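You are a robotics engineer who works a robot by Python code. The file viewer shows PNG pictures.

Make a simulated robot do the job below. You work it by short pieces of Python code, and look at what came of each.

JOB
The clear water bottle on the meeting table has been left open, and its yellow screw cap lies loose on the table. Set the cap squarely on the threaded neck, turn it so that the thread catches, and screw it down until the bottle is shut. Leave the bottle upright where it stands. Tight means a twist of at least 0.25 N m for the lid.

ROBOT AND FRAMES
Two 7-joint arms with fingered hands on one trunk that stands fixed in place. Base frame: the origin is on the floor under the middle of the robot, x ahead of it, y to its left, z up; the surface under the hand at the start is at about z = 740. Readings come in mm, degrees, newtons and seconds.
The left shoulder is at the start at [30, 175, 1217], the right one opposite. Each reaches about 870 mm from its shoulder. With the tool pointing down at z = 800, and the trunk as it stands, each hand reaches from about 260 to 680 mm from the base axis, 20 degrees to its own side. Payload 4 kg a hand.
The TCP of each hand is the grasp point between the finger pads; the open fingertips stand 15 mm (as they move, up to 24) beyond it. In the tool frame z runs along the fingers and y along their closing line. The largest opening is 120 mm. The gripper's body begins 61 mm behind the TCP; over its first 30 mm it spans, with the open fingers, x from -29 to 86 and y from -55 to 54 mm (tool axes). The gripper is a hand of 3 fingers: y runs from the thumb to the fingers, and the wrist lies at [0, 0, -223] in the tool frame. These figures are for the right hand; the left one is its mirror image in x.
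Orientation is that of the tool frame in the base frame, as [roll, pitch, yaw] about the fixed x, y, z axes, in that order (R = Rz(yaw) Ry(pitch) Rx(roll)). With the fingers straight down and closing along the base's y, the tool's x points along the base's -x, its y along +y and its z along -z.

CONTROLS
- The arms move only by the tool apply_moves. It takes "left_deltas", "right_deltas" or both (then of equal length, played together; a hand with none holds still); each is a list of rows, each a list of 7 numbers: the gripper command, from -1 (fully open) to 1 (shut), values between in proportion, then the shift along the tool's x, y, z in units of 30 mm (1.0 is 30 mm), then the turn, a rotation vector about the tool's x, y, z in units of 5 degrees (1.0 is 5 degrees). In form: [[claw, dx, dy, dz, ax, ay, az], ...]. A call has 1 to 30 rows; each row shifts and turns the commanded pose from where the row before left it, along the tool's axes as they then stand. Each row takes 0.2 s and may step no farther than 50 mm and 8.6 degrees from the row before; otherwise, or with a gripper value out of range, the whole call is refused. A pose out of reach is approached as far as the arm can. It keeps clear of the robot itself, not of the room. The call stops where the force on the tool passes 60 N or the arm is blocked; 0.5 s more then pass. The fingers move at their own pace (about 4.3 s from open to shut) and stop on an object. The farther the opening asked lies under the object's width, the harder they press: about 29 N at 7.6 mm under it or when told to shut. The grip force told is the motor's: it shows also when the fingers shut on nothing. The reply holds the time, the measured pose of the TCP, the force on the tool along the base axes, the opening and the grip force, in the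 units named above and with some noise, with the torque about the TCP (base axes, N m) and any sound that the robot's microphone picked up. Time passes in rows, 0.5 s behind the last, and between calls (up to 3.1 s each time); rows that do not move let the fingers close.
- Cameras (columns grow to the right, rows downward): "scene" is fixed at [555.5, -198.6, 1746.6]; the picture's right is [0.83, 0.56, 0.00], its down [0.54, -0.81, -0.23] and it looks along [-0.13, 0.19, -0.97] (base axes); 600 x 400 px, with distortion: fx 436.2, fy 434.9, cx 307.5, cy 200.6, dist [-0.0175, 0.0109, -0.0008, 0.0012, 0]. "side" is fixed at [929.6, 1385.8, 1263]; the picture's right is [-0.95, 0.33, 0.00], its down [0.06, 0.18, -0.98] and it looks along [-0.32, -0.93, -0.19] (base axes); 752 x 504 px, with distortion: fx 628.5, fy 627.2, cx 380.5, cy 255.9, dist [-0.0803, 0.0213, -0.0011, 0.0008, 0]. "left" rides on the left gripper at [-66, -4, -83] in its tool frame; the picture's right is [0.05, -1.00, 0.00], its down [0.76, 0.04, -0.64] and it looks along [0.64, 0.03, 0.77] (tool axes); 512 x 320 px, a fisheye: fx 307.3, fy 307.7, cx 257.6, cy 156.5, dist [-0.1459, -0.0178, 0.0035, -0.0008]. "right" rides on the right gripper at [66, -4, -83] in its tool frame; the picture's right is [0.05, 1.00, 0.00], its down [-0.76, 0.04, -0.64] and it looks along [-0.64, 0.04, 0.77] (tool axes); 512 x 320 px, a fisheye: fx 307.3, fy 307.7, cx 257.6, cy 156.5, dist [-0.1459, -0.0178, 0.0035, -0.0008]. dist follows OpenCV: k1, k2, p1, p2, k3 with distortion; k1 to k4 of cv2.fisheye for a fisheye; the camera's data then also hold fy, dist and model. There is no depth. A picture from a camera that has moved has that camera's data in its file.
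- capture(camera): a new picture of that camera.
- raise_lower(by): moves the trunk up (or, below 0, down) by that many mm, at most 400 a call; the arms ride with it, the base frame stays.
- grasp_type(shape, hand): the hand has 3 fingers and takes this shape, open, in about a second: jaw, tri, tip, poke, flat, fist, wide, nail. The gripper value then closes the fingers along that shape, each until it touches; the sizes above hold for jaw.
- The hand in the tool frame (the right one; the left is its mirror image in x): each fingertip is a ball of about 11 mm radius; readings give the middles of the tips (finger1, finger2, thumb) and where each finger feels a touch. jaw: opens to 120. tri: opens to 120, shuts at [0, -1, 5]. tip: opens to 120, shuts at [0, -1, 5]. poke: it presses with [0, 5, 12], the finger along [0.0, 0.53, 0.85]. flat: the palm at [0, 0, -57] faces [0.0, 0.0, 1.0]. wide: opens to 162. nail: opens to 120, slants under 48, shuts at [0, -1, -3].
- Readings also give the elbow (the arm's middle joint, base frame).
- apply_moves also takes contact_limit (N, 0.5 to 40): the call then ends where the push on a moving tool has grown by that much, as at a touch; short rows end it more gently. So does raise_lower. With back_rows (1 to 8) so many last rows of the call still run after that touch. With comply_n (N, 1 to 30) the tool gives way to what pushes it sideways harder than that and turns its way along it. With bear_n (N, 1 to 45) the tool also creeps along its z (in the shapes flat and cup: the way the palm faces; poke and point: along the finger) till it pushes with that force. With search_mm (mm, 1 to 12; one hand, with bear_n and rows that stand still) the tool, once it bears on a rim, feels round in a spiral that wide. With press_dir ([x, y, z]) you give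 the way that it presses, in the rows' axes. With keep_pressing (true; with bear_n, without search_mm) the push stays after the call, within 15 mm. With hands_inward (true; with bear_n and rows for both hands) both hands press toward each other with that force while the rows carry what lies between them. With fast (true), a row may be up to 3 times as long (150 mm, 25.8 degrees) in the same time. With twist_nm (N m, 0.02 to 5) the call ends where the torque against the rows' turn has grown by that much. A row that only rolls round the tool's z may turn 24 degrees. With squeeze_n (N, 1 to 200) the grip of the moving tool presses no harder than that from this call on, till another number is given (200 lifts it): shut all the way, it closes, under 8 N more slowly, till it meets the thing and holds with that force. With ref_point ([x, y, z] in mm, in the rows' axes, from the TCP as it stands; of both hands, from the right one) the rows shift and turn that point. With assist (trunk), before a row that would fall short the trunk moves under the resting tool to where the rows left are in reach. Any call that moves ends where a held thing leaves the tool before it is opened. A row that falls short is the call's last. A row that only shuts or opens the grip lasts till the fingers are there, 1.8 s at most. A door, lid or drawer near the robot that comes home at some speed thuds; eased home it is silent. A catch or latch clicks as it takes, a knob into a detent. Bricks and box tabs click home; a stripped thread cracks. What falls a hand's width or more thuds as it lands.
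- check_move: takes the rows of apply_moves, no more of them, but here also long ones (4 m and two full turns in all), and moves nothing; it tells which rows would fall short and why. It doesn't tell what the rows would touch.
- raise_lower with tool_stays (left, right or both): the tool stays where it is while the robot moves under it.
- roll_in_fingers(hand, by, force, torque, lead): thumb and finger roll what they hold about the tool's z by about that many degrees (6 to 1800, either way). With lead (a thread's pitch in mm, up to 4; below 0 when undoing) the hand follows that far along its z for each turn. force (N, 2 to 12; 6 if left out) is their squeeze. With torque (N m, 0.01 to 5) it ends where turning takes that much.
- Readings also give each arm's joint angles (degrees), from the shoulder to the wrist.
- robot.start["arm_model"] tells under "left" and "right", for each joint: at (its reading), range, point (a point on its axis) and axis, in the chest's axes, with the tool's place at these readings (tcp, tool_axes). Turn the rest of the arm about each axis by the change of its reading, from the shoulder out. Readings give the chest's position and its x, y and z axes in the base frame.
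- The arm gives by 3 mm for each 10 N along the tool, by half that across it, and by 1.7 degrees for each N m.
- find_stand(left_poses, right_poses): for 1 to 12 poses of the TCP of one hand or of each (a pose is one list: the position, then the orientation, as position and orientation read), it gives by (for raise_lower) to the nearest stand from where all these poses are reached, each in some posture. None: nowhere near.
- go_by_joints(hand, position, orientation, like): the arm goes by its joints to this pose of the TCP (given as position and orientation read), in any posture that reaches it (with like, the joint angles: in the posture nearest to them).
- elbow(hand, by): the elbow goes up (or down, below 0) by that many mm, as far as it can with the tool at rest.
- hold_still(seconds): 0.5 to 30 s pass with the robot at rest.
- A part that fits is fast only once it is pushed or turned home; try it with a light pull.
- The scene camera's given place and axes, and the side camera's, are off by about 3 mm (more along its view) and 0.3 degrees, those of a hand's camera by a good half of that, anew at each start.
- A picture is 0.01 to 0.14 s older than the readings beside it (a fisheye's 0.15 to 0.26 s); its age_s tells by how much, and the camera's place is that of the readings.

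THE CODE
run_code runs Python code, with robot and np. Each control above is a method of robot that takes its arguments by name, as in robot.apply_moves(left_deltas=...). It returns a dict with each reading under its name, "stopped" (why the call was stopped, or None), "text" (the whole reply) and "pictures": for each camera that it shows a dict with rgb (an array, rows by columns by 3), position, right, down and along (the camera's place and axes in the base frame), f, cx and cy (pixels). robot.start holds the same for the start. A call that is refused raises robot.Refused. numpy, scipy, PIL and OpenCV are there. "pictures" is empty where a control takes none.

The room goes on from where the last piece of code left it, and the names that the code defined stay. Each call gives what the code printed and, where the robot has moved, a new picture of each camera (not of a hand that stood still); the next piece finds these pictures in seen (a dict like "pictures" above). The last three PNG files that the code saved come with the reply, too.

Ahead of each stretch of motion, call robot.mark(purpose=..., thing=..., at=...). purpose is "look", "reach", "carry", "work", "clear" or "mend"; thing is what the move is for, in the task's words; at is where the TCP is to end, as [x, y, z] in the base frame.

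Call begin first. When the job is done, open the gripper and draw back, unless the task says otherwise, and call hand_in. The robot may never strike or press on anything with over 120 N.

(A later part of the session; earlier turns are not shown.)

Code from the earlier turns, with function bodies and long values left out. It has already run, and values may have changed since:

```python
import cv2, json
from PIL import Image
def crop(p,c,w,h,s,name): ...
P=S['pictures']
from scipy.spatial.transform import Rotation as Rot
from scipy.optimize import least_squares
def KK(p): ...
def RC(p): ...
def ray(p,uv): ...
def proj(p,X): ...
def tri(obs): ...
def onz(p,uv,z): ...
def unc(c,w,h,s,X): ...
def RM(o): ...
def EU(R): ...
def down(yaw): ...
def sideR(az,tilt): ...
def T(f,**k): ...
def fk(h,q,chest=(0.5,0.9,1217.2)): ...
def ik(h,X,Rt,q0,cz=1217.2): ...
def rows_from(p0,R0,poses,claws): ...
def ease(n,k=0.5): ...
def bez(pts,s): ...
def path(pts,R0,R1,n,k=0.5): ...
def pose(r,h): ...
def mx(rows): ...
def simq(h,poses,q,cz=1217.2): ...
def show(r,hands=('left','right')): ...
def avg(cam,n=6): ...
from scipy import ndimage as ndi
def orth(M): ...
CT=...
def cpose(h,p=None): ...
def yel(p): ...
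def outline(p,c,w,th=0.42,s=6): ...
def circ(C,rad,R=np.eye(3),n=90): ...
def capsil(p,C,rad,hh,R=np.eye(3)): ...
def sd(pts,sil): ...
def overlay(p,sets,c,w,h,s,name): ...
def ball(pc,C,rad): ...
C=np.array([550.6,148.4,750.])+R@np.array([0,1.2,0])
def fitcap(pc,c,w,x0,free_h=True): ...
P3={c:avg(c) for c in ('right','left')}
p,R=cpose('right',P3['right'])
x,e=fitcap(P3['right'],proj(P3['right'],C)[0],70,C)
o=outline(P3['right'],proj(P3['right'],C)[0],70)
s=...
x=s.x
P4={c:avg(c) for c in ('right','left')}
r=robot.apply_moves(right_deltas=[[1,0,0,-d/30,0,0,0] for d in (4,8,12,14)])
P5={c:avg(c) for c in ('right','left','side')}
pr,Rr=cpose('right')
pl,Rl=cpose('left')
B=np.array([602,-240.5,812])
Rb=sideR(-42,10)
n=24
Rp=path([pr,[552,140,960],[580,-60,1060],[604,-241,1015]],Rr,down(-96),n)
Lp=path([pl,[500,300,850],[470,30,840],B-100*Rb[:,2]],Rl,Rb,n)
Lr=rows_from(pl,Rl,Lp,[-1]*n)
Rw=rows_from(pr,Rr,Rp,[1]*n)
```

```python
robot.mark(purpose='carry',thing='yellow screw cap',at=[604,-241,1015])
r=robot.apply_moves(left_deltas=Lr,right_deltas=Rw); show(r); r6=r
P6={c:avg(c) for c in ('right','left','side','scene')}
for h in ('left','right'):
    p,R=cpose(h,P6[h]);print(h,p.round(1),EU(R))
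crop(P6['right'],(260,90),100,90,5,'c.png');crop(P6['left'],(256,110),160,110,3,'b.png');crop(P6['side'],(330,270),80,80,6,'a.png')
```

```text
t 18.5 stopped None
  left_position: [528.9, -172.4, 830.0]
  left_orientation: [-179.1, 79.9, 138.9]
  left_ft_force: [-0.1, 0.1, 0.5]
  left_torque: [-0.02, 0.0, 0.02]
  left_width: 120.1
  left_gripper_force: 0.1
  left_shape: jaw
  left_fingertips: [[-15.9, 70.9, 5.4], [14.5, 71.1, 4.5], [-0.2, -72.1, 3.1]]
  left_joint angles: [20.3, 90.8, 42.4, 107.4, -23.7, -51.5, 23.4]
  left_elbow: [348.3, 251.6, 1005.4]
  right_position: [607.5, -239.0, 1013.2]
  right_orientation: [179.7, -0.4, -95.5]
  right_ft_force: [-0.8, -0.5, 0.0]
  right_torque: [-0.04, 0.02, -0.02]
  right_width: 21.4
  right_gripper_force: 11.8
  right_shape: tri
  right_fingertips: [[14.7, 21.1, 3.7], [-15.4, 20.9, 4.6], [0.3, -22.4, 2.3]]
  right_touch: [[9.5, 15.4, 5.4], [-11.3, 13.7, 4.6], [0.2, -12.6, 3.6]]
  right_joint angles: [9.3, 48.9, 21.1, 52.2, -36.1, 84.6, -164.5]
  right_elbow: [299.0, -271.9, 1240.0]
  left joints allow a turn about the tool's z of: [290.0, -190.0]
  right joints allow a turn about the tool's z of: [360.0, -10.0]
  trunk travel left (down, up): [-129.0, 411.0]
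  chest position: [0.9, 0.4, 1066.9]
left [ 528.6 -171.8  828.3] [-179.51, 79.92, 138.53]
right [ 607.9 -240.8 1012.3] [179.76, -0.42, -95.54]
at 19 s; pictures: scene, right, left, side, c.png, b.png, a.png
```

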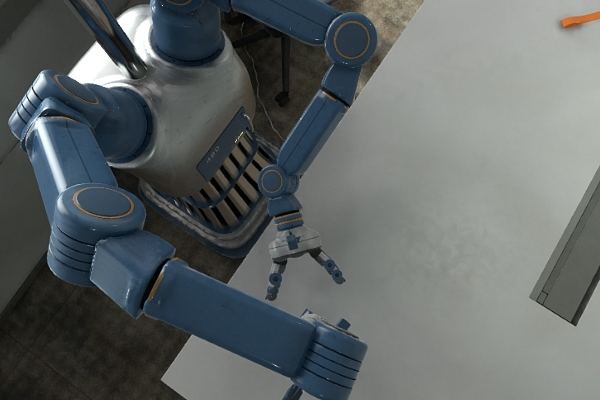

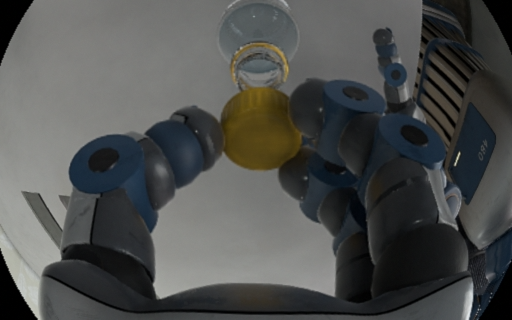

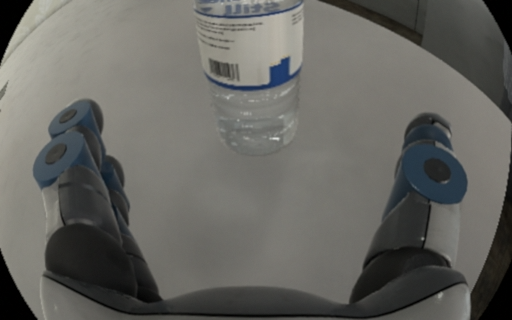

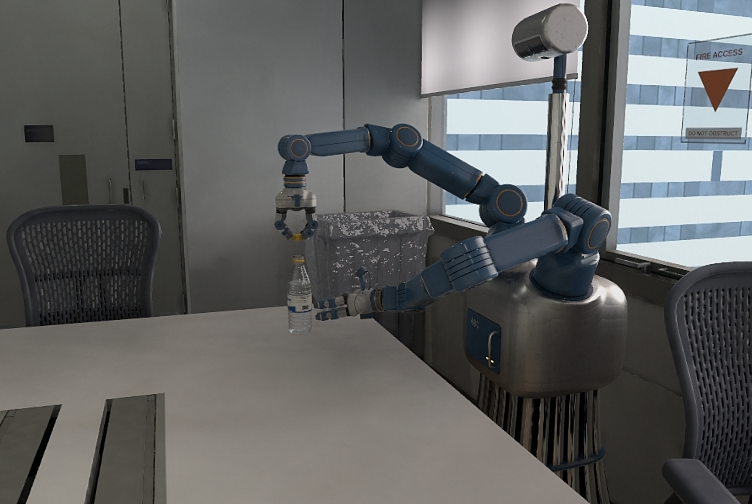

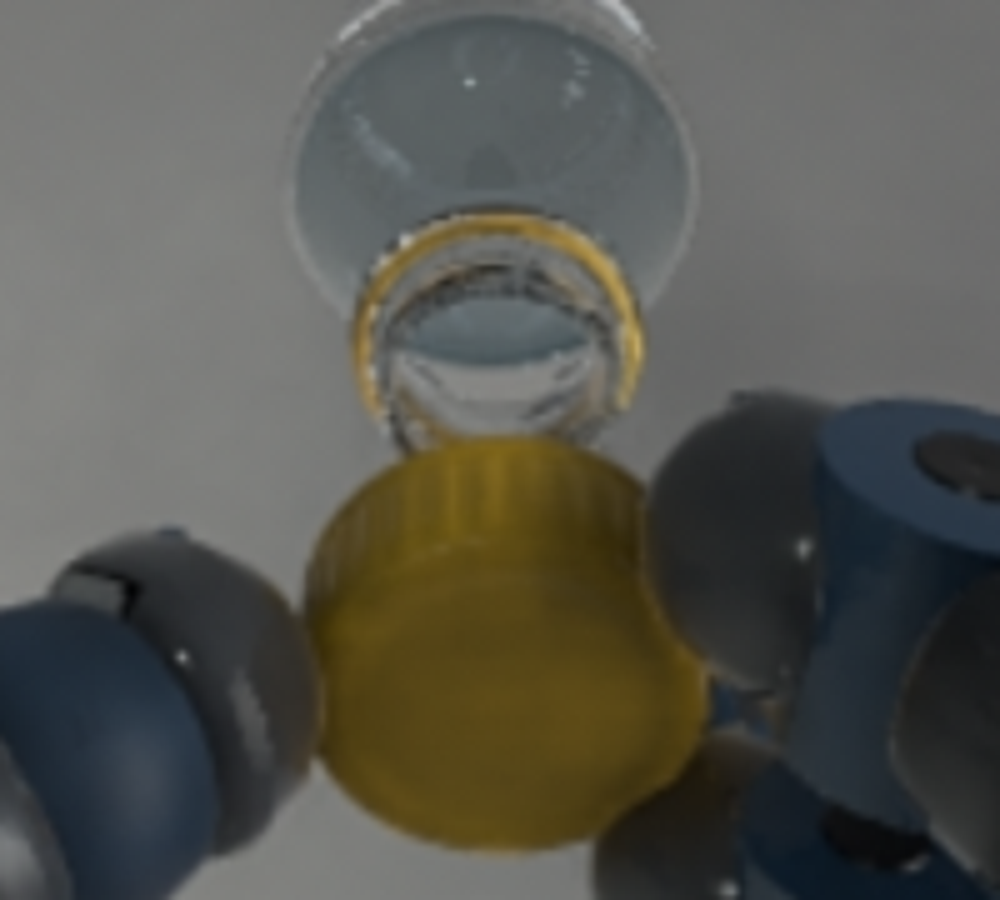

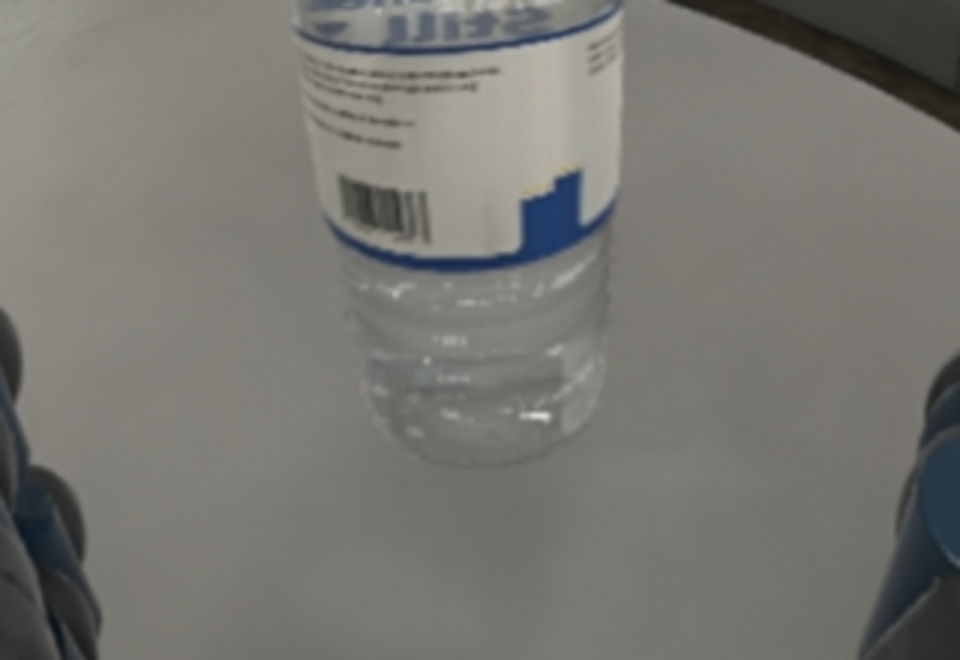

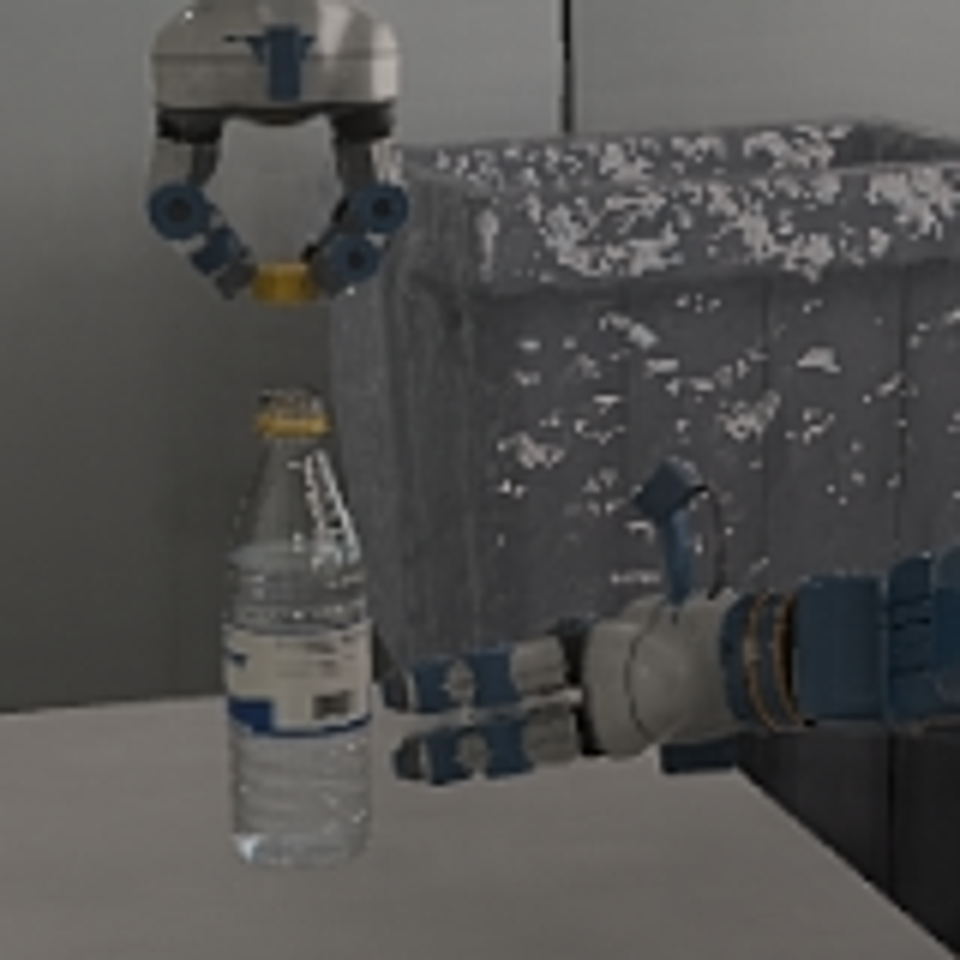

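```python
def cdist(pc,uv,C,rad,R=np.eye(3)):
    return sd(np.array(uv),proj(pc,circ(C,rad,R,180)))
lab_bot=[unc((256,110),160,110,3,q) for q in [(328,228),(350,248),(400,267),(450,273),(500,269),(550,255),(590,234),(616,206)]]
lab_top=[unc((256,110),160,110,3,q) for q in [(296,24),(330,41),(400,50),(450,49),(500,44),(560,30),(610,8)]]
edges=[unc((256,110),160,110,3,q) for q in [(295,40),(303,100),(314,170),(323,215),(625,20),(623,100),(619,180)]]
base=[unc((256,110),160,110,3,q) for q in [(400,445),(440,462),(480,467),(530,460),(575,437)]]
pc=P6['left']
def f(x):
    c=x[:2]
    return np.r_[cdist(pc,lab_bot,[*c,x[3]],x[2]),cdist(pc,lab_top,[*c,x[4]],x[2]),sd(np.array(edges),proj(pc,np.concatenate([circ([*c,z],x[2]) for z in np.linspace(x[3],x[4],5)])))]
for rad in (32,32.5,33,33.5):
    s=least_squares(lambda y:f([y[0],y[1],rad,y[2],y[3]]),[602,-240,800,850]);print(rad,s.x.round(1),np.sqrt(np.mean(s.fun**2)).round(2))
# ring outer outline
r6o=[unc((260,90),100,90,5,q) for q in [(352,350),(358,305),(380,267),(420,232),(460,214),(500,210),(545,216),(590,238),(625,280),(642,325),(645,355),(637,395),(360,400)]]
r0o=[unc((260,115),50,65,8,q) for q in [(279,810),(290,765),(325,728),(370,708),(410,705),(460,715),(505,745),(530,790),(531,830),(285,850)]]
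def ringsil(pc,C,rad,hh=3.5): return proj(pc,np.r_[circ(C,rad),circ(np.array(C)-[0,0,hh],rad)])
s=least_squares(lambda x:np.r_[sd(np.array(r6o),ringsil(P6['right'],x[:3],x[3])),sd(np.array(r0o),ringsil(P['right'],x[:3],x[3]))],[602,-240,940,15.5]);print('ring',s.x.round(2),np.sqrt(np.mean(s.fun**2)))
for rad in (15,15.3,15.6):
    s=least_squares(lambda x:sd(np.array(r6o),ringsil(P6['right'],x[:3],rad)),[602,-240,940]);print('ring',rad,s.x.round(2),np.sqrt(np.mean(s.fun**2)))
p,R=cpose('left',P6['left'])
overlay(pc,[(ball(pc,p+R@np.array(t),11),(255,0,0)) for t in r6['left_fingertips']]+[(circ([602,-240.5,z],32.5),(0,255,0)) for z in (740,800,850)],(256,120),230,120,3,'c.png')
```

```text
32 [ 603.7 -234.4  803.4  851.1] 0.53
32.5 [ 605.7 -236.1  801.8  850.2] 0.53
33 [ 607.7 -237.7  800.1  849.3] 0.53
33.5 [ 609.7 -239.4  798.5  848.4] 0.53
ring [ 606.75 -239.31  938.5    16.31] 1.219297200500779
ring 15 [ 606.84 -244.45  952.6 ] 0.19772022539439144
ring 15.3 [ 606.86 -243.23  949.75] 0.2009243869653661
ring 15.6 [ 606.88 -242.01  946.9 ] 0.2041345959335354
at 19 s; pictures: c.png
```

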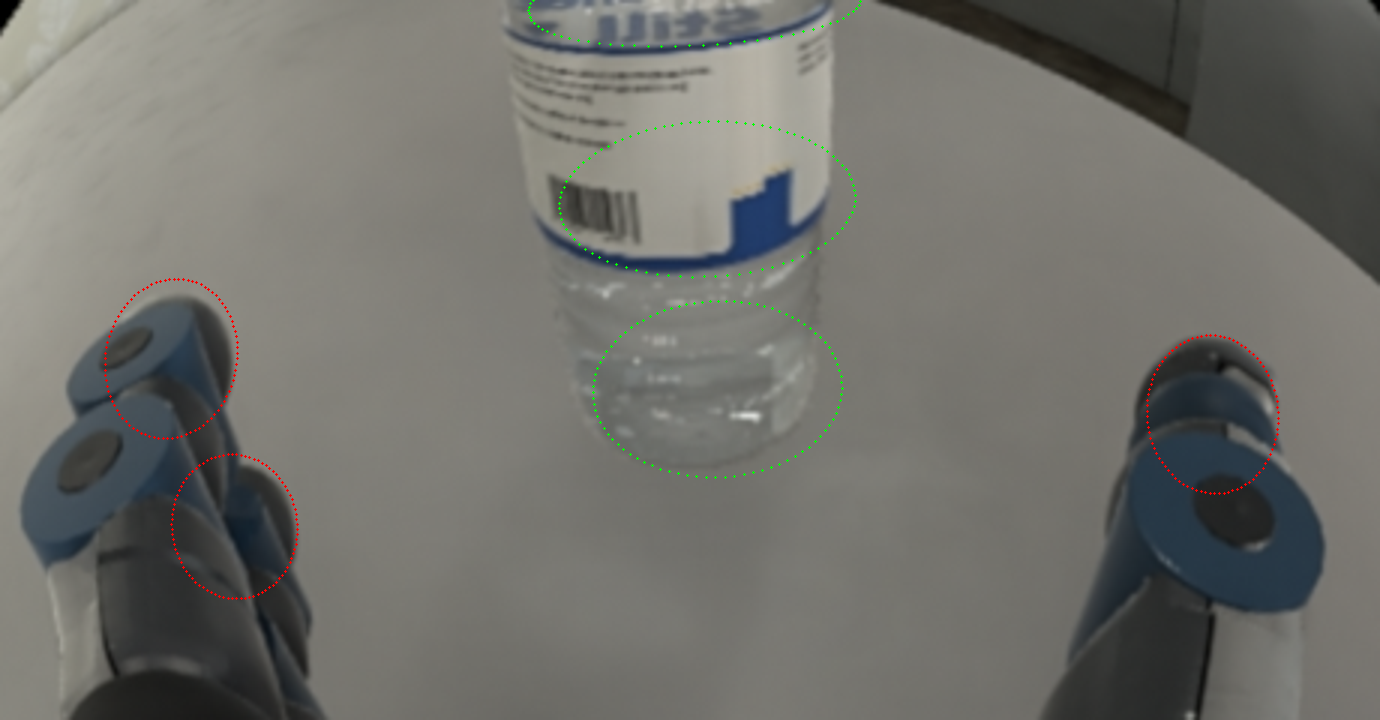

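```python
pl,Rl=cpose('left')
B=np.array([605.8,-236.7,819])-1.0*Rb[:,2]
robot.mark(purpose='reach',thing='clear water bottle',at=B.round().tolist())
n=9
r=robot.apply_moves(left_deltas=rows_from(pl,Rl,path([pl,B-50*Rb[:,2],B],Rl,Rb,n,0.8),[-0.38]*n)); show(r,['left']);r7=r
P7={c:avg(c) for c in ('right','left')}
for h in ('left','right'):
    p,R=cpose(h,P7[h]);print(h,p.round(1),EU(R))
p,R=cpose('left',P7['left']);pc=P7['left']
c=p+R@np.array([0,-.5,1])
overlay(pc,[(ball(pc,p+R@np.array(t),11),(255,0,0)) for t in r['left_fingertips']]+[(circ([c[0],c[1],z],32.5),(0,255,0)) for z in (740,801.8,850.2)],(256,160),230,160,3,'c.png')
crop(P7['right'],(290,70),140,70,4,'b.png')
```

```text
t 20.8 stopped None
  left_position: [604.0, -237.9, 820.6]
  left_orientation: [-179.2, 79.7, 138.8]
  left_ft_force: [0.5, 0.3, 0.1]
  left_torque: [0.01, 0.0, 0.0]
  left_width: 85.3
  left_gripper_force: 0.1
  left_shape: jaw
  left_fingertips: [[-15.2, 51.4, 4.5], [14.6, 51.2, 5.6], [-0.5, -53.6, 3.9]]
  left_joint angles: [9.0, 97.7, 45.9, 81.8, -23.1, -38.8, 27.6]
  left_elbow: [355.4, 175.4, 990.3]
  left joints allow a turn about the tool's z of: [320.0, -190.0]
  trunk travel left (down, up): [-129.0, 411.0]
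  chest position: [0.9, 0.1, 1066.9]
left [ 604.5 -238.   819.3] [-179.18, 79.98, 138.79]
right [ 607.9 -240.9 1012.2] [179.76, -0.44, -95.55]
at 21 s; pictures: scene, left, side, c.png, b.png
```

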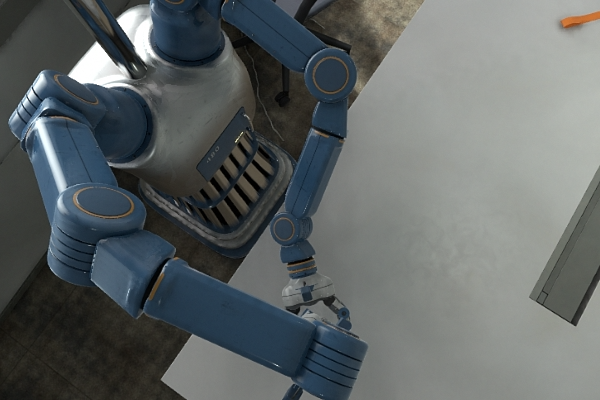

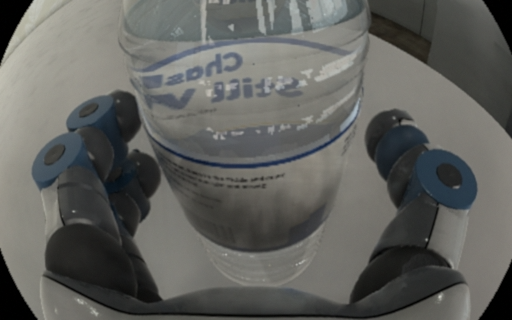

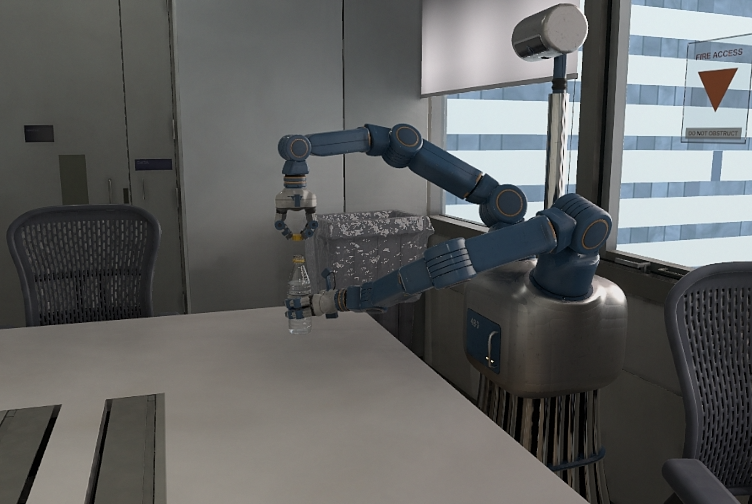

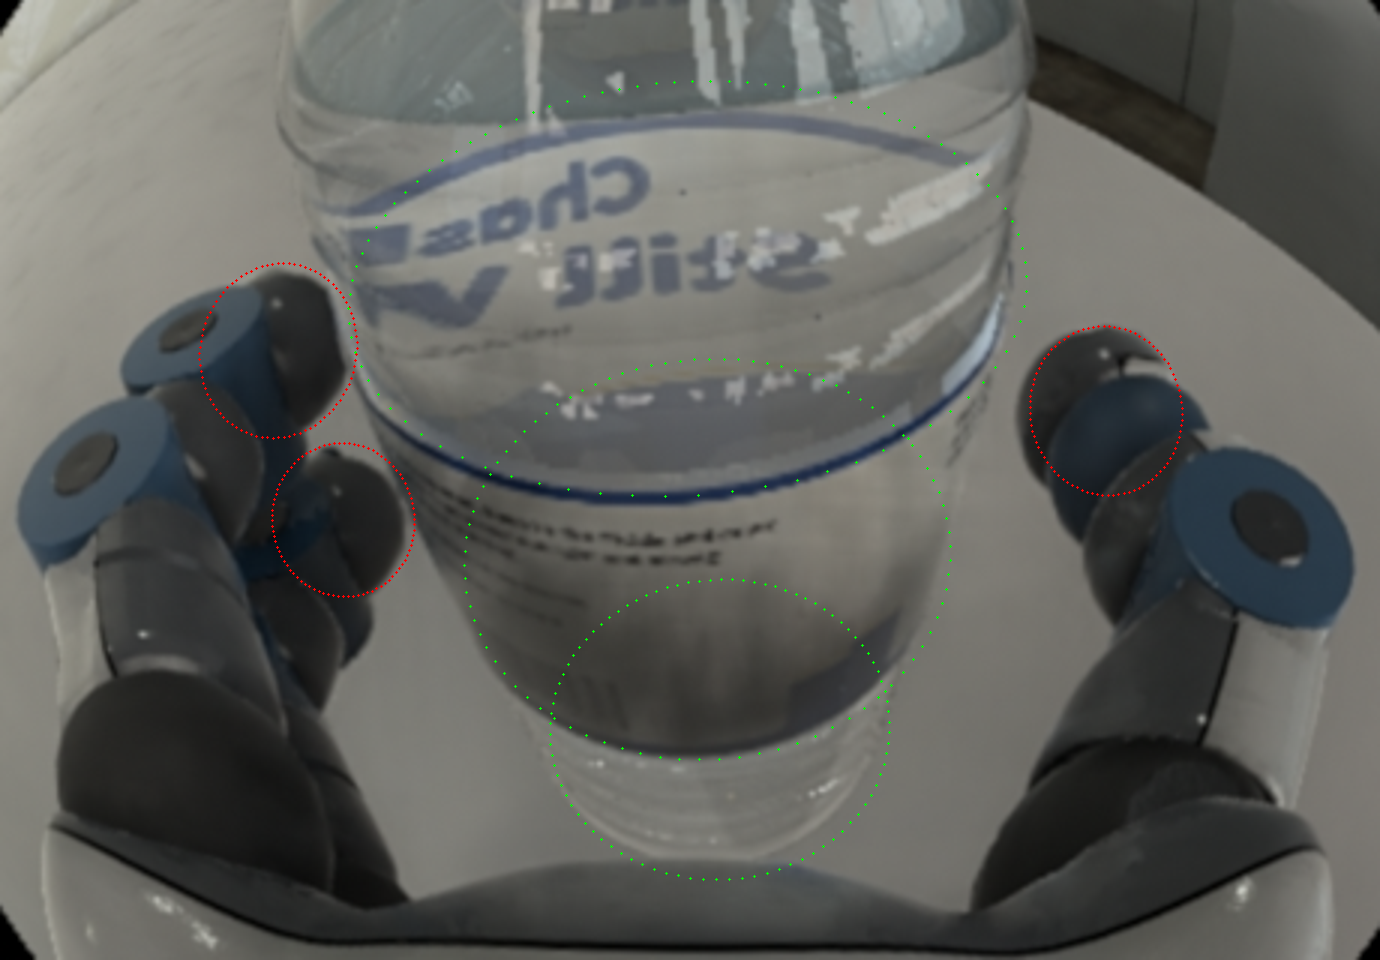

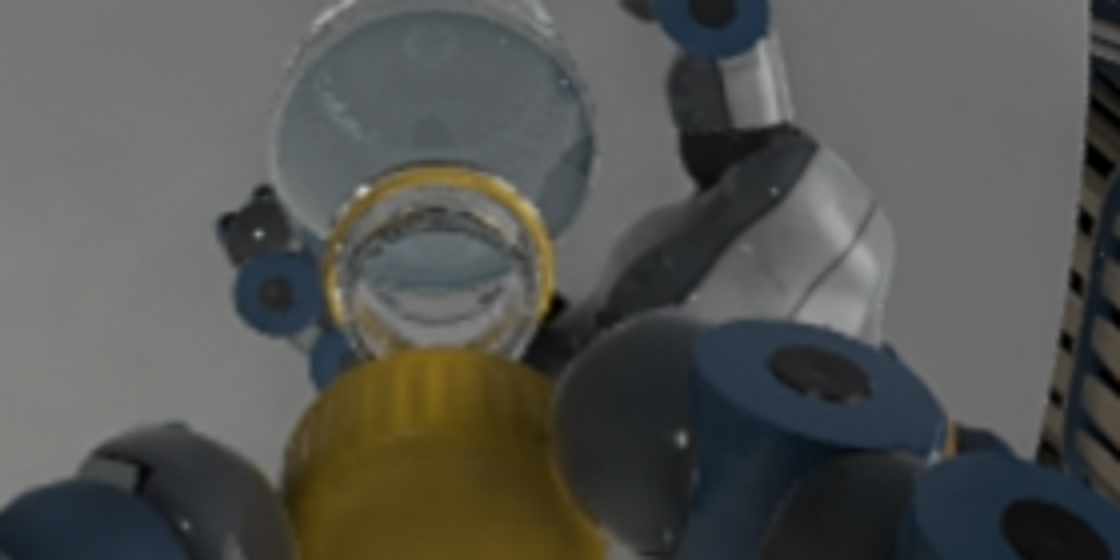

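```python
U=lambda L:[unc((256,160),230,160,3,q) for q in L]
lt=U([(370,398),(430,448),(520,479),(660,492),(760,482),(860,451),(940,405),(990,350),(400,180),(500,140),(620,117),(740,112),(850,124),(960,153)])
lb=U([(520,700),(600,743),(700,758),(800,740),(870,695)])
ed=U([(392,450),(422,520),(455,600),(985,410),(960,490),(935,590)])
def f2(x):
    c=x[:2];c2=x[5:7]
    return np.r_[cdist(P6['left'],lab_bot,[*c2,x[3]],x[2]),cdist(P6['left'],lab_top,[*c2,x[4]],x[2]),sd(np.array(edges),proj(P6['left'],np.concatenate([circ([*c2,z],x[2]) for z in np.linspace(x[3],x[4],5)]))),
      cdist(pc,lb,[*c,x[3]],x[2]),cdist(pc,lt,[*c,x[4]],x[2]),sd(np.array(ed),proj(pc,np.concatenate([circ([*c,z],x[2]) for z in np.linspace(x[3],x[4],5)]))),(c-c2)*1.0]
s=least_squares(f2,[605,-237,32.5,801,850,605,-237]);print(s.x.round(1),np.sqrt(np.mean(s.fun**2)))
off=R.T@(np.array([*s.x[:2],p[2]])-p);print(off)
assert abs(off[2])<7 and abs(off[1])<4
robot.mark(purpose='reach',thing='clear water bottle',at=B.round().tolist())
r=robot.apply_moves(left_deltas=[[-0.25,0,1.3/30,0,0,0,0],[1,0,0,0,0,0,0]],squeeze_n=14); show(r);r8=r
P8={c:avg(c) for c in ('right','left','side')}
crop(P8['right'],(260,90),100,90,5,'c.png');crop(P8['side'],(330,270),80,80,6,'a.png')
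```

```text
[ 606.7 -238.9   32.5  799.   848.5  608.1 -238. ] 2.0995903879360363
[-0.38941659  0.80046639  2.19269112]
t 23.7 stopped None
  left_position: [604.1, -236.5, 819.2]
  left_orientation: [-179.3, 79.8, 138.8]
  left_ft_force: [1.0, -0.3, -0.4]
  left_torque: [0.05, 0.02, -0.02]
  left_width: 55.8
  left_gripper_force: 14.2
  left_shape: jaw
  left_fingertips: [[-15.1, 35.7, 5.3], [14.8, 38.4, 4.8], [-0.1, -41.3, 2.7]]
  left_touch: [[-14.6, 27.8, 2.8], [16.6, 29.3, 2.1], [0.5, -32.0, 1.3]]
  left_joint angles: [9.0, 97.6, 45.9, 81.8, -23.1, -38.7, 27.5]
  left_elbow: [356.5, 177.0, 995.4]
  right_position: [607.7, -239.0, 1012.9]
  right_orientation: [179.7, -0.4, -95.5]
  right_ft_force: [0.5, 0.5, -0.7]
  right_torque: [0.04, -0.01, 0.01]
  right_width: 21.3
  right_gripper_force: 12.0
  right_shape: tri
  right_fingertips: [[14.7, 21.1, 3.7], [-15.4, 20.9, 4.6], [0.3, -22.4, 2.3]]
  right_touch: [[9.8, 15.3, 5.2], [-10.8, 14.0, 4.9], [-0.3, -12.7, 4.9]]
  right_joint angles: [9.3, 48.9, 21.1, 52.3, -36.2, 84.6, -164.5]
  right_elbow: [299.0, -271.9, 1240.0]
  left joints allow a turn about the tool's z of: [320.0, -190.0]
  trunk travel left (down, up): [-129.0, 411.0]
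  chest position: [1.1, 0.0, 1066.9]
at 24 s; pictures: scene, left, side, c.png, a.png
```

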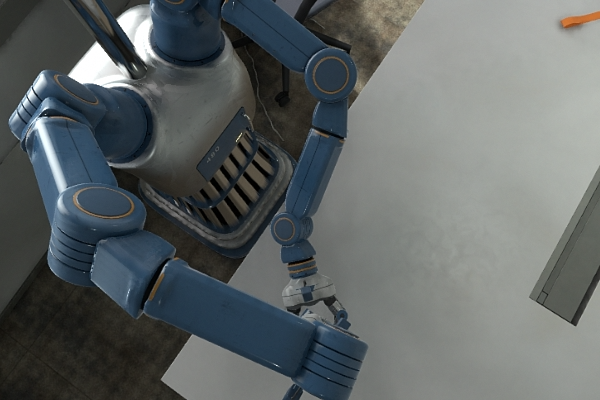

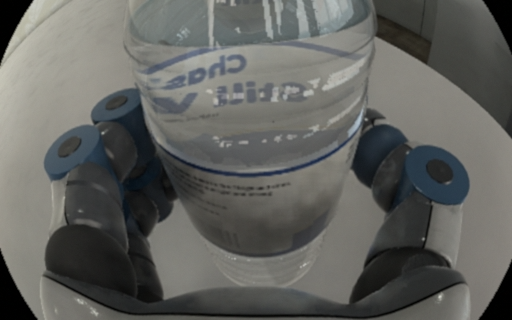

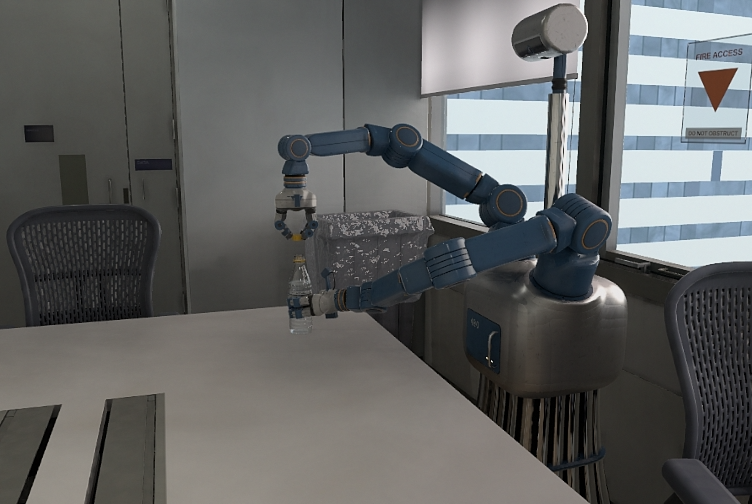

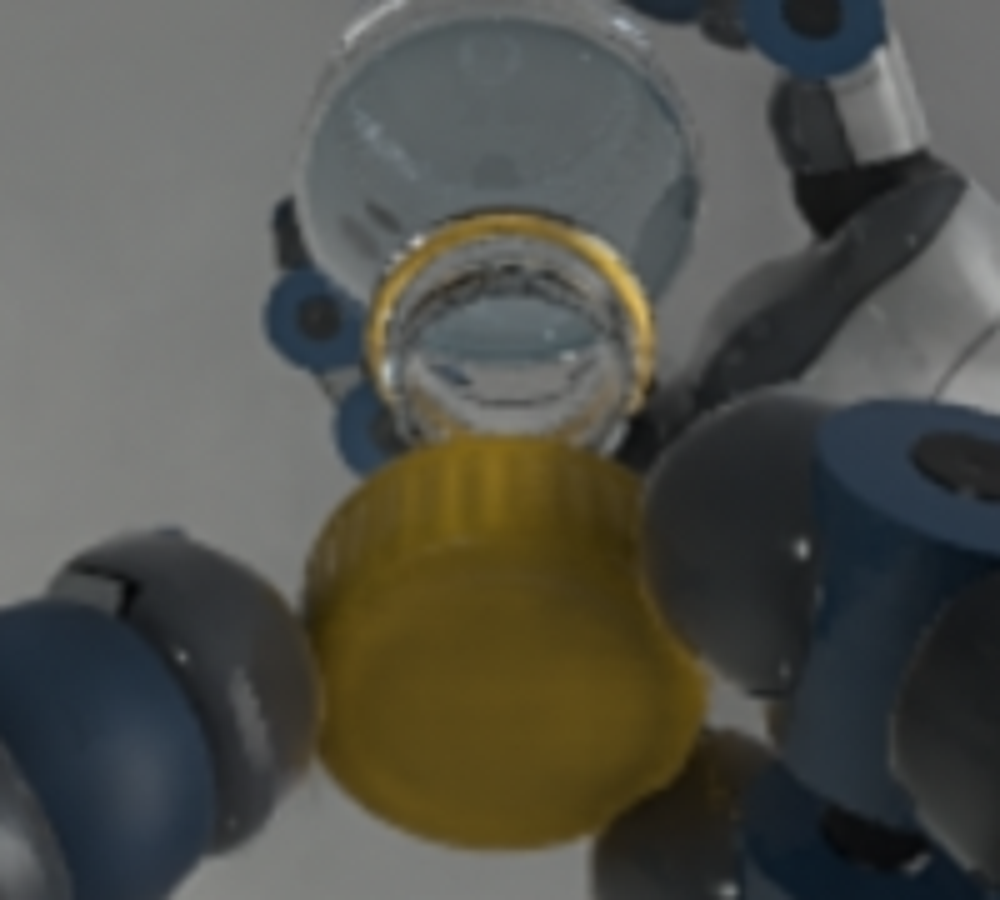

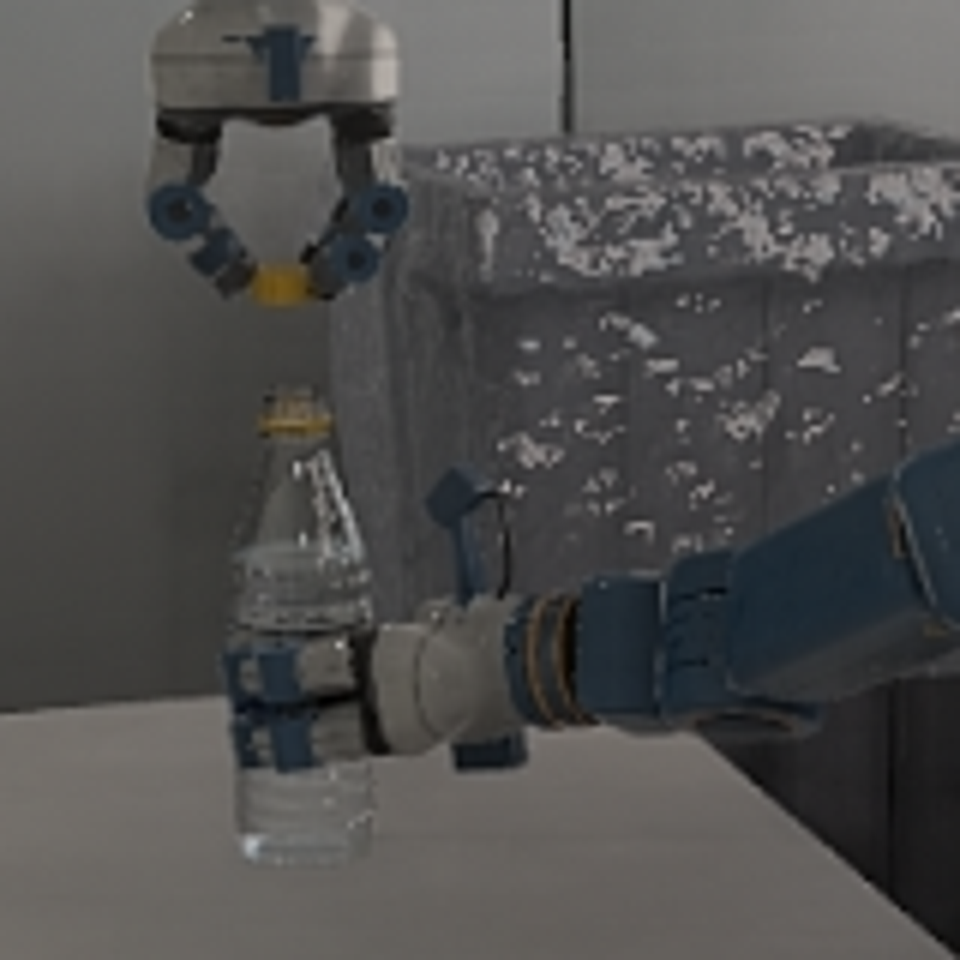

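```python
def edgefit(pc,center,angs,r0,r1,score):
    out=[]
    for a in np.radians(angs):
        rr=np.arange(r0,r1,0.1);xs=center[0]+rr*np.cos(a);ys=center[1]+rr*np.sin(a)
        v=ndi.map_coordinates(score,[ys,xs],order=3); g=-np.gradient(ndi.gaussian_filter1d(v,5)); i=g.argmax(); out.append((xs[i],ys[i]))
    return np.array(out)
def ys(p):
    a=p['rgb'].astype(float); return (a[...,0]+a[...,1])/2-a[...,2]
def toolcam(pc):
    q=dict(pc);q['position']=CT['right'][0];M=CT['right'][1];q['right'],q['down'],q['along']=M.T;return q
Rdn=np.diag([1,-1,-1.])
def capintool(pc,angs,c,rad=15.3,hh=12.3,tilt=True):
    e=edgefit(pc,c,angs,34,48,yel(pc)); q=toolcam(pc)
    def g(x):
        Rc=Rot.from_rotvec(np.radians([x[3],x[4],0])).as_matrix()@Rdn
        return np.r_[sd(e,capsil(q,x[:3],rad,hh,Rc)),x[3:5]*(0.02 if tilt else 10)]
    s=least_squares(g,[0,1,5,0,0],loss='soft_l1',f_scale=.4);return s.x.round(2),np.sqrt(np.mean(s.fun**2)).round(2),e
angs=list(range(62,150,3))+list(range(215,305,3))+list(range(10,34,3))
for nm,pc,c in (('table',P3['right'],(260,128)),('gripped',P4['right'],(260,129)),('lift',P5['right'],(262,129)),('now',P8['right'],(261,129))):
    print(nm,capintool(pc,angs,c)[:2],capintool(pc,angs,c,tilt=False)[:2])
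pc=P8['right'];p,R=cpose('right',pc)
e=edgefit(pc,(262,68),list(range(160,381,5)),22,34,ys(pc))
for z in (938,940,942):
    s=least_squares(lambda x:sd(e,ringsil(pc,[x[0],x[1],z],x[2])),[602,-240,16],loss='soft_l1',f_scale=.4);print('ring',z,s.x.round(2),np.sqrt(np.mean(s.fun**2)).round(2))
x,_,ec=capintool(pc,angs,(261,129),tilt=False);print('cap world',p+R@x[:3],p,EU(R))
im=np.array(crop(pc,(260,100),70,80,7,None))
for u in np.r_[e,ec]: cv2.circle(im,tuple(int(v) for v in ((u+.5-[190,20])*7)),2,(255,0,0),-1)
Image.fromarray(im).save('c.png')
def cen(pc,c,w,h):
    y=np.clip(ys(pc)[c[1]-h:c[1]+h+1,c[0]-w:c[0]+w+1]-12,0,None); m=ndi.center_of_mass(y); return np.array([c[0]-w+m[1],c[1]-h+m[0]])
def ony(pc,uv,y):
    o,d=ray(pc,uv);return o+d*(y-o[1])/d[1]
for PP in (P6,P8):
    print(ony(PP['side'],cen(PP['side'],(297,237),10,5),-240),ony(PP['side'],cen(PP['side'],(299,260),10,3),-240))
crop(P8['side'],(298,248),25,25,18,'a.png')
```

```text
table (array([ 0.65,  0.45,  5.72,  0.15, -4.24]), np.float64(0.39)) (array([ 0.68,  0.41,  4.7 , -0.  , -0.01]), np.float64(0.48))
gripped (array([ 0.18,  0.39,  4.83, -2.02, -1.08]), np.float64(0.43)) (array([ 0.19,  0.66,  4.58, -0.  , -0.  ]), np.float64(0.48))
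lift (array([-0.57,  1.16,  6.31, -0.88, -3.52]), np.float64(0.45)) (array([-0.47,  1.25,  5.35, -0.  , -0.01]), np.float64(0.5))
now (array([-0.34,  0.38,  6.08, -2.72, -1.08]), np.float64(0.48)) (array([-0.37,  0.77,  5.88, -0.  , -0.  ]), np.float64(0.52))
ring 938 [ 605.73 -238.12   16.08] 0.26
ring 940 [ 605.73 -238.97   15.87] 0.26
ring 942 [ 605.73 -239.83   15.67] 0.26
cap world [ 607.33734408 -240.53788963 1006.23592784] [ 608.09859528 -240.93861425 1012.11505332] [179.74, -0.44, -95.55]
[ 603.13405022 -240.         1003.49525575] [ 600.8360026  -240.          939.88698337]
[ 604.08508172 -240.         1002.54350428] [ 598.98187678 -240.          940.41618897]
at 24 s; pictures: c.png, a.png
```

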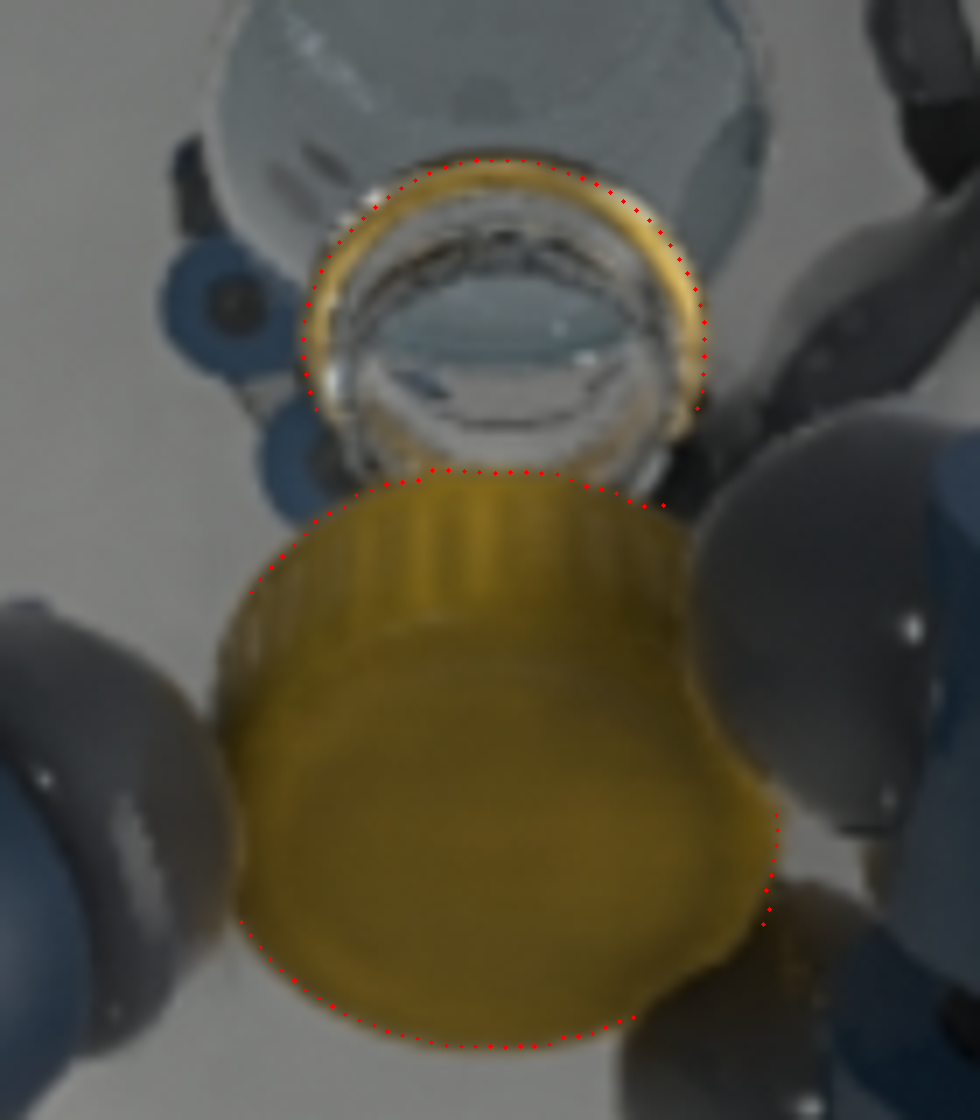

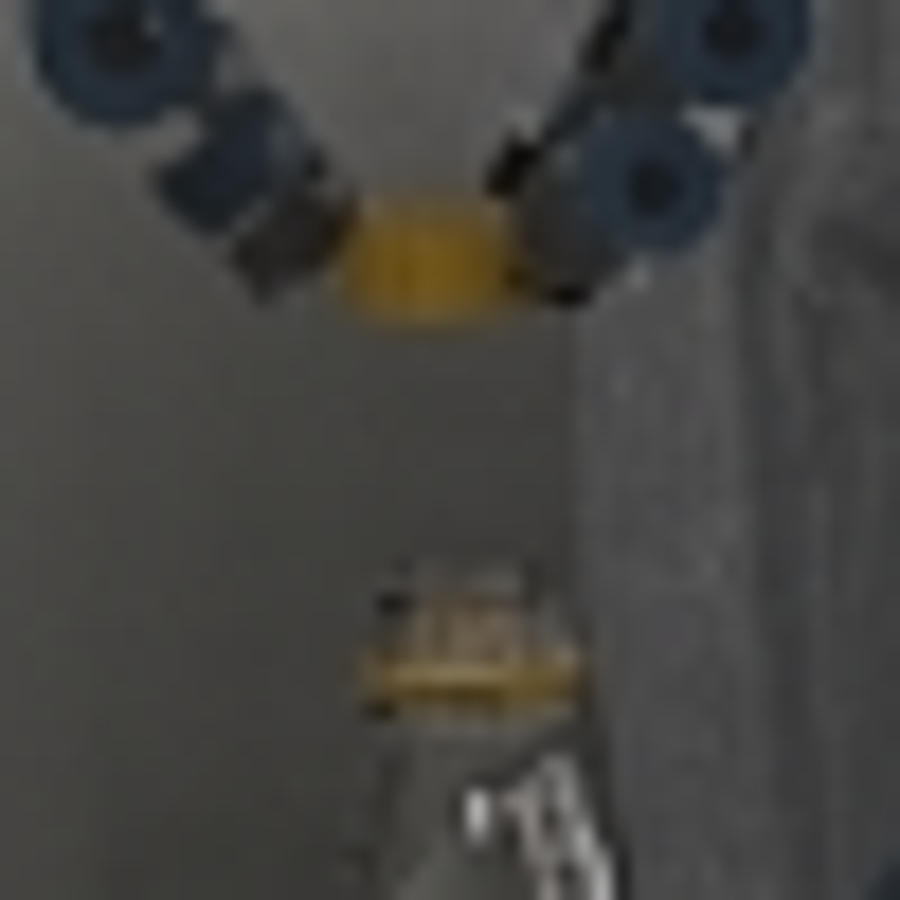

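```python
def enh(pc,c=(261,129),w=50,s=6):
    a=pc['rgb'].astype(float);g=(a[...,0]*0.6+a[...,1]*0.4)
    sub=g[c[1]-w:c[1]+w,c[0]-w:c[0]+w]; m=np.median(sub[w-10:w+20,w-20:w+20])
    u=cv2.resize(sub,None,fx=s,fy=s,interpolation=cv2.INTER_CUBIC)
    u=np.clip((u/m-0.6)/0.7*255,0,255).astype(np.uint8); u=np.dstack([u]*3)
    for k in range(0,2*w*s,60):
        for j in range(0,2*w*s,60): cv2.circle(u,(k,j),1,(255,0,0),-1)
    return u
Image.fromarray(np.vstack([np.hstack([enh(P3['right']),enh(P4['right'])]),np.hstack([enh(P5['right']),enh(P8['right'])])])).save('c.png')
for nm,PP in (('table',P3),('grip',P4),('lift',P5),('p6',P6),('now',P8)):
    a=PP['right']['rgb'].astype(float)
    print(nm,a[82:122,255:268,0].mean(1).round().astype(int).tolist(),a[155:176,255:268,0].mean(1).round().astype(int).tolist(),a[165:176,255:268,2].mean(1).round().astype(int).tolist(),a[82:92,255:268,2].mean(1).round().astype(int).tolist())
```

```text
table [51, 50, 51, 56, 62, 68, 70, 71, 72, 72, 74, 77, 79, 81, 84, 87, 89, 91, 95, 97, 100, 103, 105, 106, 104, 101, 99, 98, 98, 99, 98, 98, 99, 98, 98, 99, 100, 101, 101, 101] [113, 114, 115, 115, 115, 116, 116, 117, 120, 122, 122, 123, 126, 126, 121, 112, 107, 106, 107, 107, 109] [35, 35, 39, 47, 62, 79, 94, 102, 104, 105, 107] [48, 46, 42, 35, 27, 20, 17, 17, 20, 21]
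grip [42, 41, 41, 41, 44, 54, 60, 63, 63, 62, 63, 65, 68, 71, 73, 75, 76, 79, 81, 82, 84, 87, 89, 91, 91, 92, 93, 91, 91, 91, 89, 89, 90, 92, 90, 89, 88, 88, 87, 86] [109, 109, 108, 107, 108, 108, 108, 109, 111, 115, 117, 118, 118, 121, 124, 121, 113, 107, 103, 103, 105] [33, 33, 33, 39, 50, 62, 77, 91, 98, 101, 102] [39, 38, 38, 36, 32, 28, 22, 17, 16, 17]
lift [96, 95, 93, 93, 94, 91, 88, 88, 89, 89, 89, 89, 90, 90, 91, 91, 92, 93, 94, 95, 95, 95, 95, 95, 94, 93, 92, 88, 87, 86, 84, 83, 84, 87, 89, 88, 86, 85, 85, 85] [108, 107, 106, 106, 106, 106, 106, 107, 109, 112, 114, 116, 117, 119, 122, 125, 129, 132, 129, 128, 127] [30, 30, 31, 37, 47, 65, 91, 115, 123, 125, 124] [90, 89, 88, 86, 81, 63, 43, 29, 25, 26]
p6 [110, 111, 118, 120, 118, 112, 114, 119, 118, 116, 115, 114, 112, 111, 109, 107, 105, 104, 103, 102, 100, 99, 98, 96, 94, 94, 95, 93, 91, 90, 88, 88, 89, 90, 90, 88, 87, 86, 86, 86] [85, 85, 86, 86, 86, 87, 87, 87, 87, 88, 89, 89, 90, 92, 100, 116, 122, 122, 120, 120, 120] [22, 22, 23, 30, 48, 80, 102, 115, 119, 120, 120] [109, 111, 118, 115, 97, 63, 38, 29, 25, 26]
now [126, 128, 130, 128, 122, 113, 115, 120, 119, 117, 117, 117, 116, 114, 113, 110, 108, 107, 106, 104, 102, 101, 99, 96, 93, 92, 90, 88, 86, 84, 83, 83, 84, 85, 84, 83, 85, 86, 86, 85] [88, 88, 88, 87, 87, 87, 87, 88, 89, 90, 89, 90, 90, 90, 96, 116, 123, 124, 124, 123, 124] [23, 23, 25, 32, 53, 92, 114, 122, 123, 123, 123] [125, 127, 128, 119, 94, 58, 35, 28, 26, 27]
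at 24 s; pictures: c.png
```

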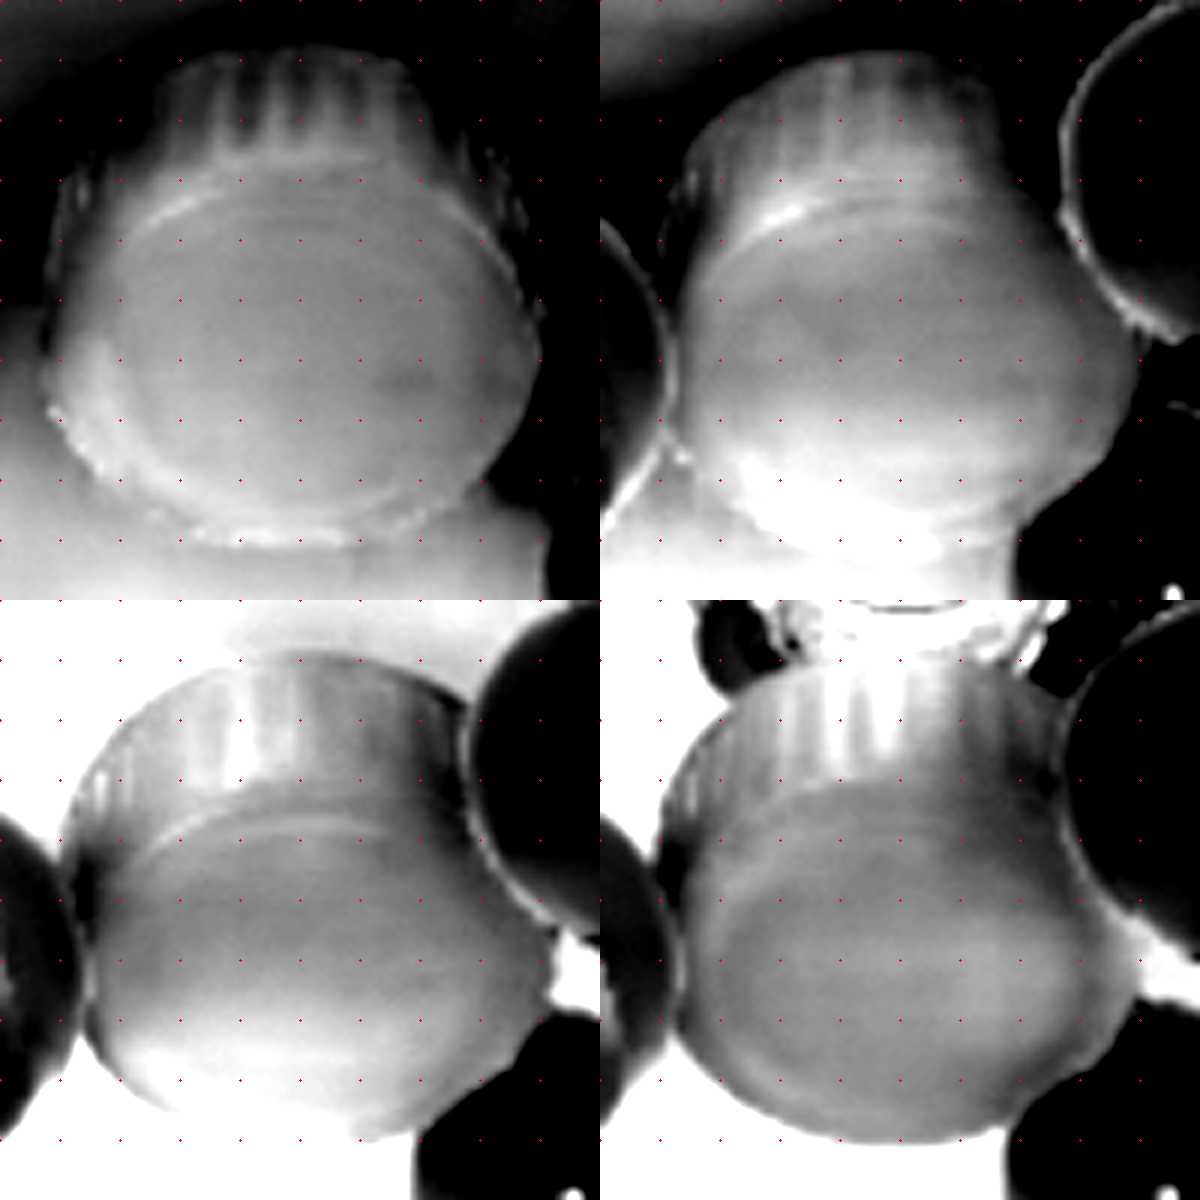

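```python
p,R=cpose('right')
Rg=down(-96); capT=np.array([-0.4,0.8,0])
tgt=np.array([605.5,-238.7,975])-Rg@capT
robot.mark(purpose='carry',thing='yellow screw cap',at=[float(tgt[0]),float(tgt[1]),965])
n=6
r=robot.apply_moves(right_deltas=rows_from(p,R,path([p,tgt+[0,0,15],tgt],R,Rg,n,0.8),[1]*n)); show(r,['right'])
P9={c:avg(c) for c in ('right','side')}
pc=P9['right'];p,R=cpose('right',pc);print(p,EU(R),tgt)
overlay(pc,[(circ([605.7,-238.7,939.4],15.9),(255,0,0)),(circ([605.7,-238.7,935.9],15.9),(0,255,0))],(260,110),70,70,7,'c.png')
crop(P9['side'],(298,255),25,25,18,'a.png')
```

```text
t 26.0 stopped None
  right_position: [607.6, -236.6, 977.0]
  right_orientation: [179.9, 0.4, -96.0]
  right_ft_force: [-0.6, 0.5, -0.8]
  right_torque: [0.01, 0.0, 0.02]
  right_width: 21.3
  right_gripper_force: 12.0
  right_shape: tri
  right_fingertips: [[14.7, 21.1, 3.7], [-15.4, 20.9, 4.6], [0.3, -22.4, 2.3]]
  right_touch: [[10.2, 14.8, 5.1], [-10.9, 14.5, 4.6], [0.4, -13.0, 4.8]]
  right_joint angles: [11.2, 49.1, 20.8, 58.2, -36.1, 78.3, -162.4]
  right_elbow: [300.3, -278.1, 1236.0]
  right joints allow a turn about the tool's z of: [360.0, -10.0]
  trunk travel left (down, up): [-129.0, 411.0]
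  chest position: [1.1, 0.0, 1066.9]
[ 606.17700487 -237.61449827  977.45270752] [-179.92, 0.39, -96.05] [ 606.25380613 -239.18143153  975.        ]
at 26 s; pictures: scene, right, side, c.png, a.png
```

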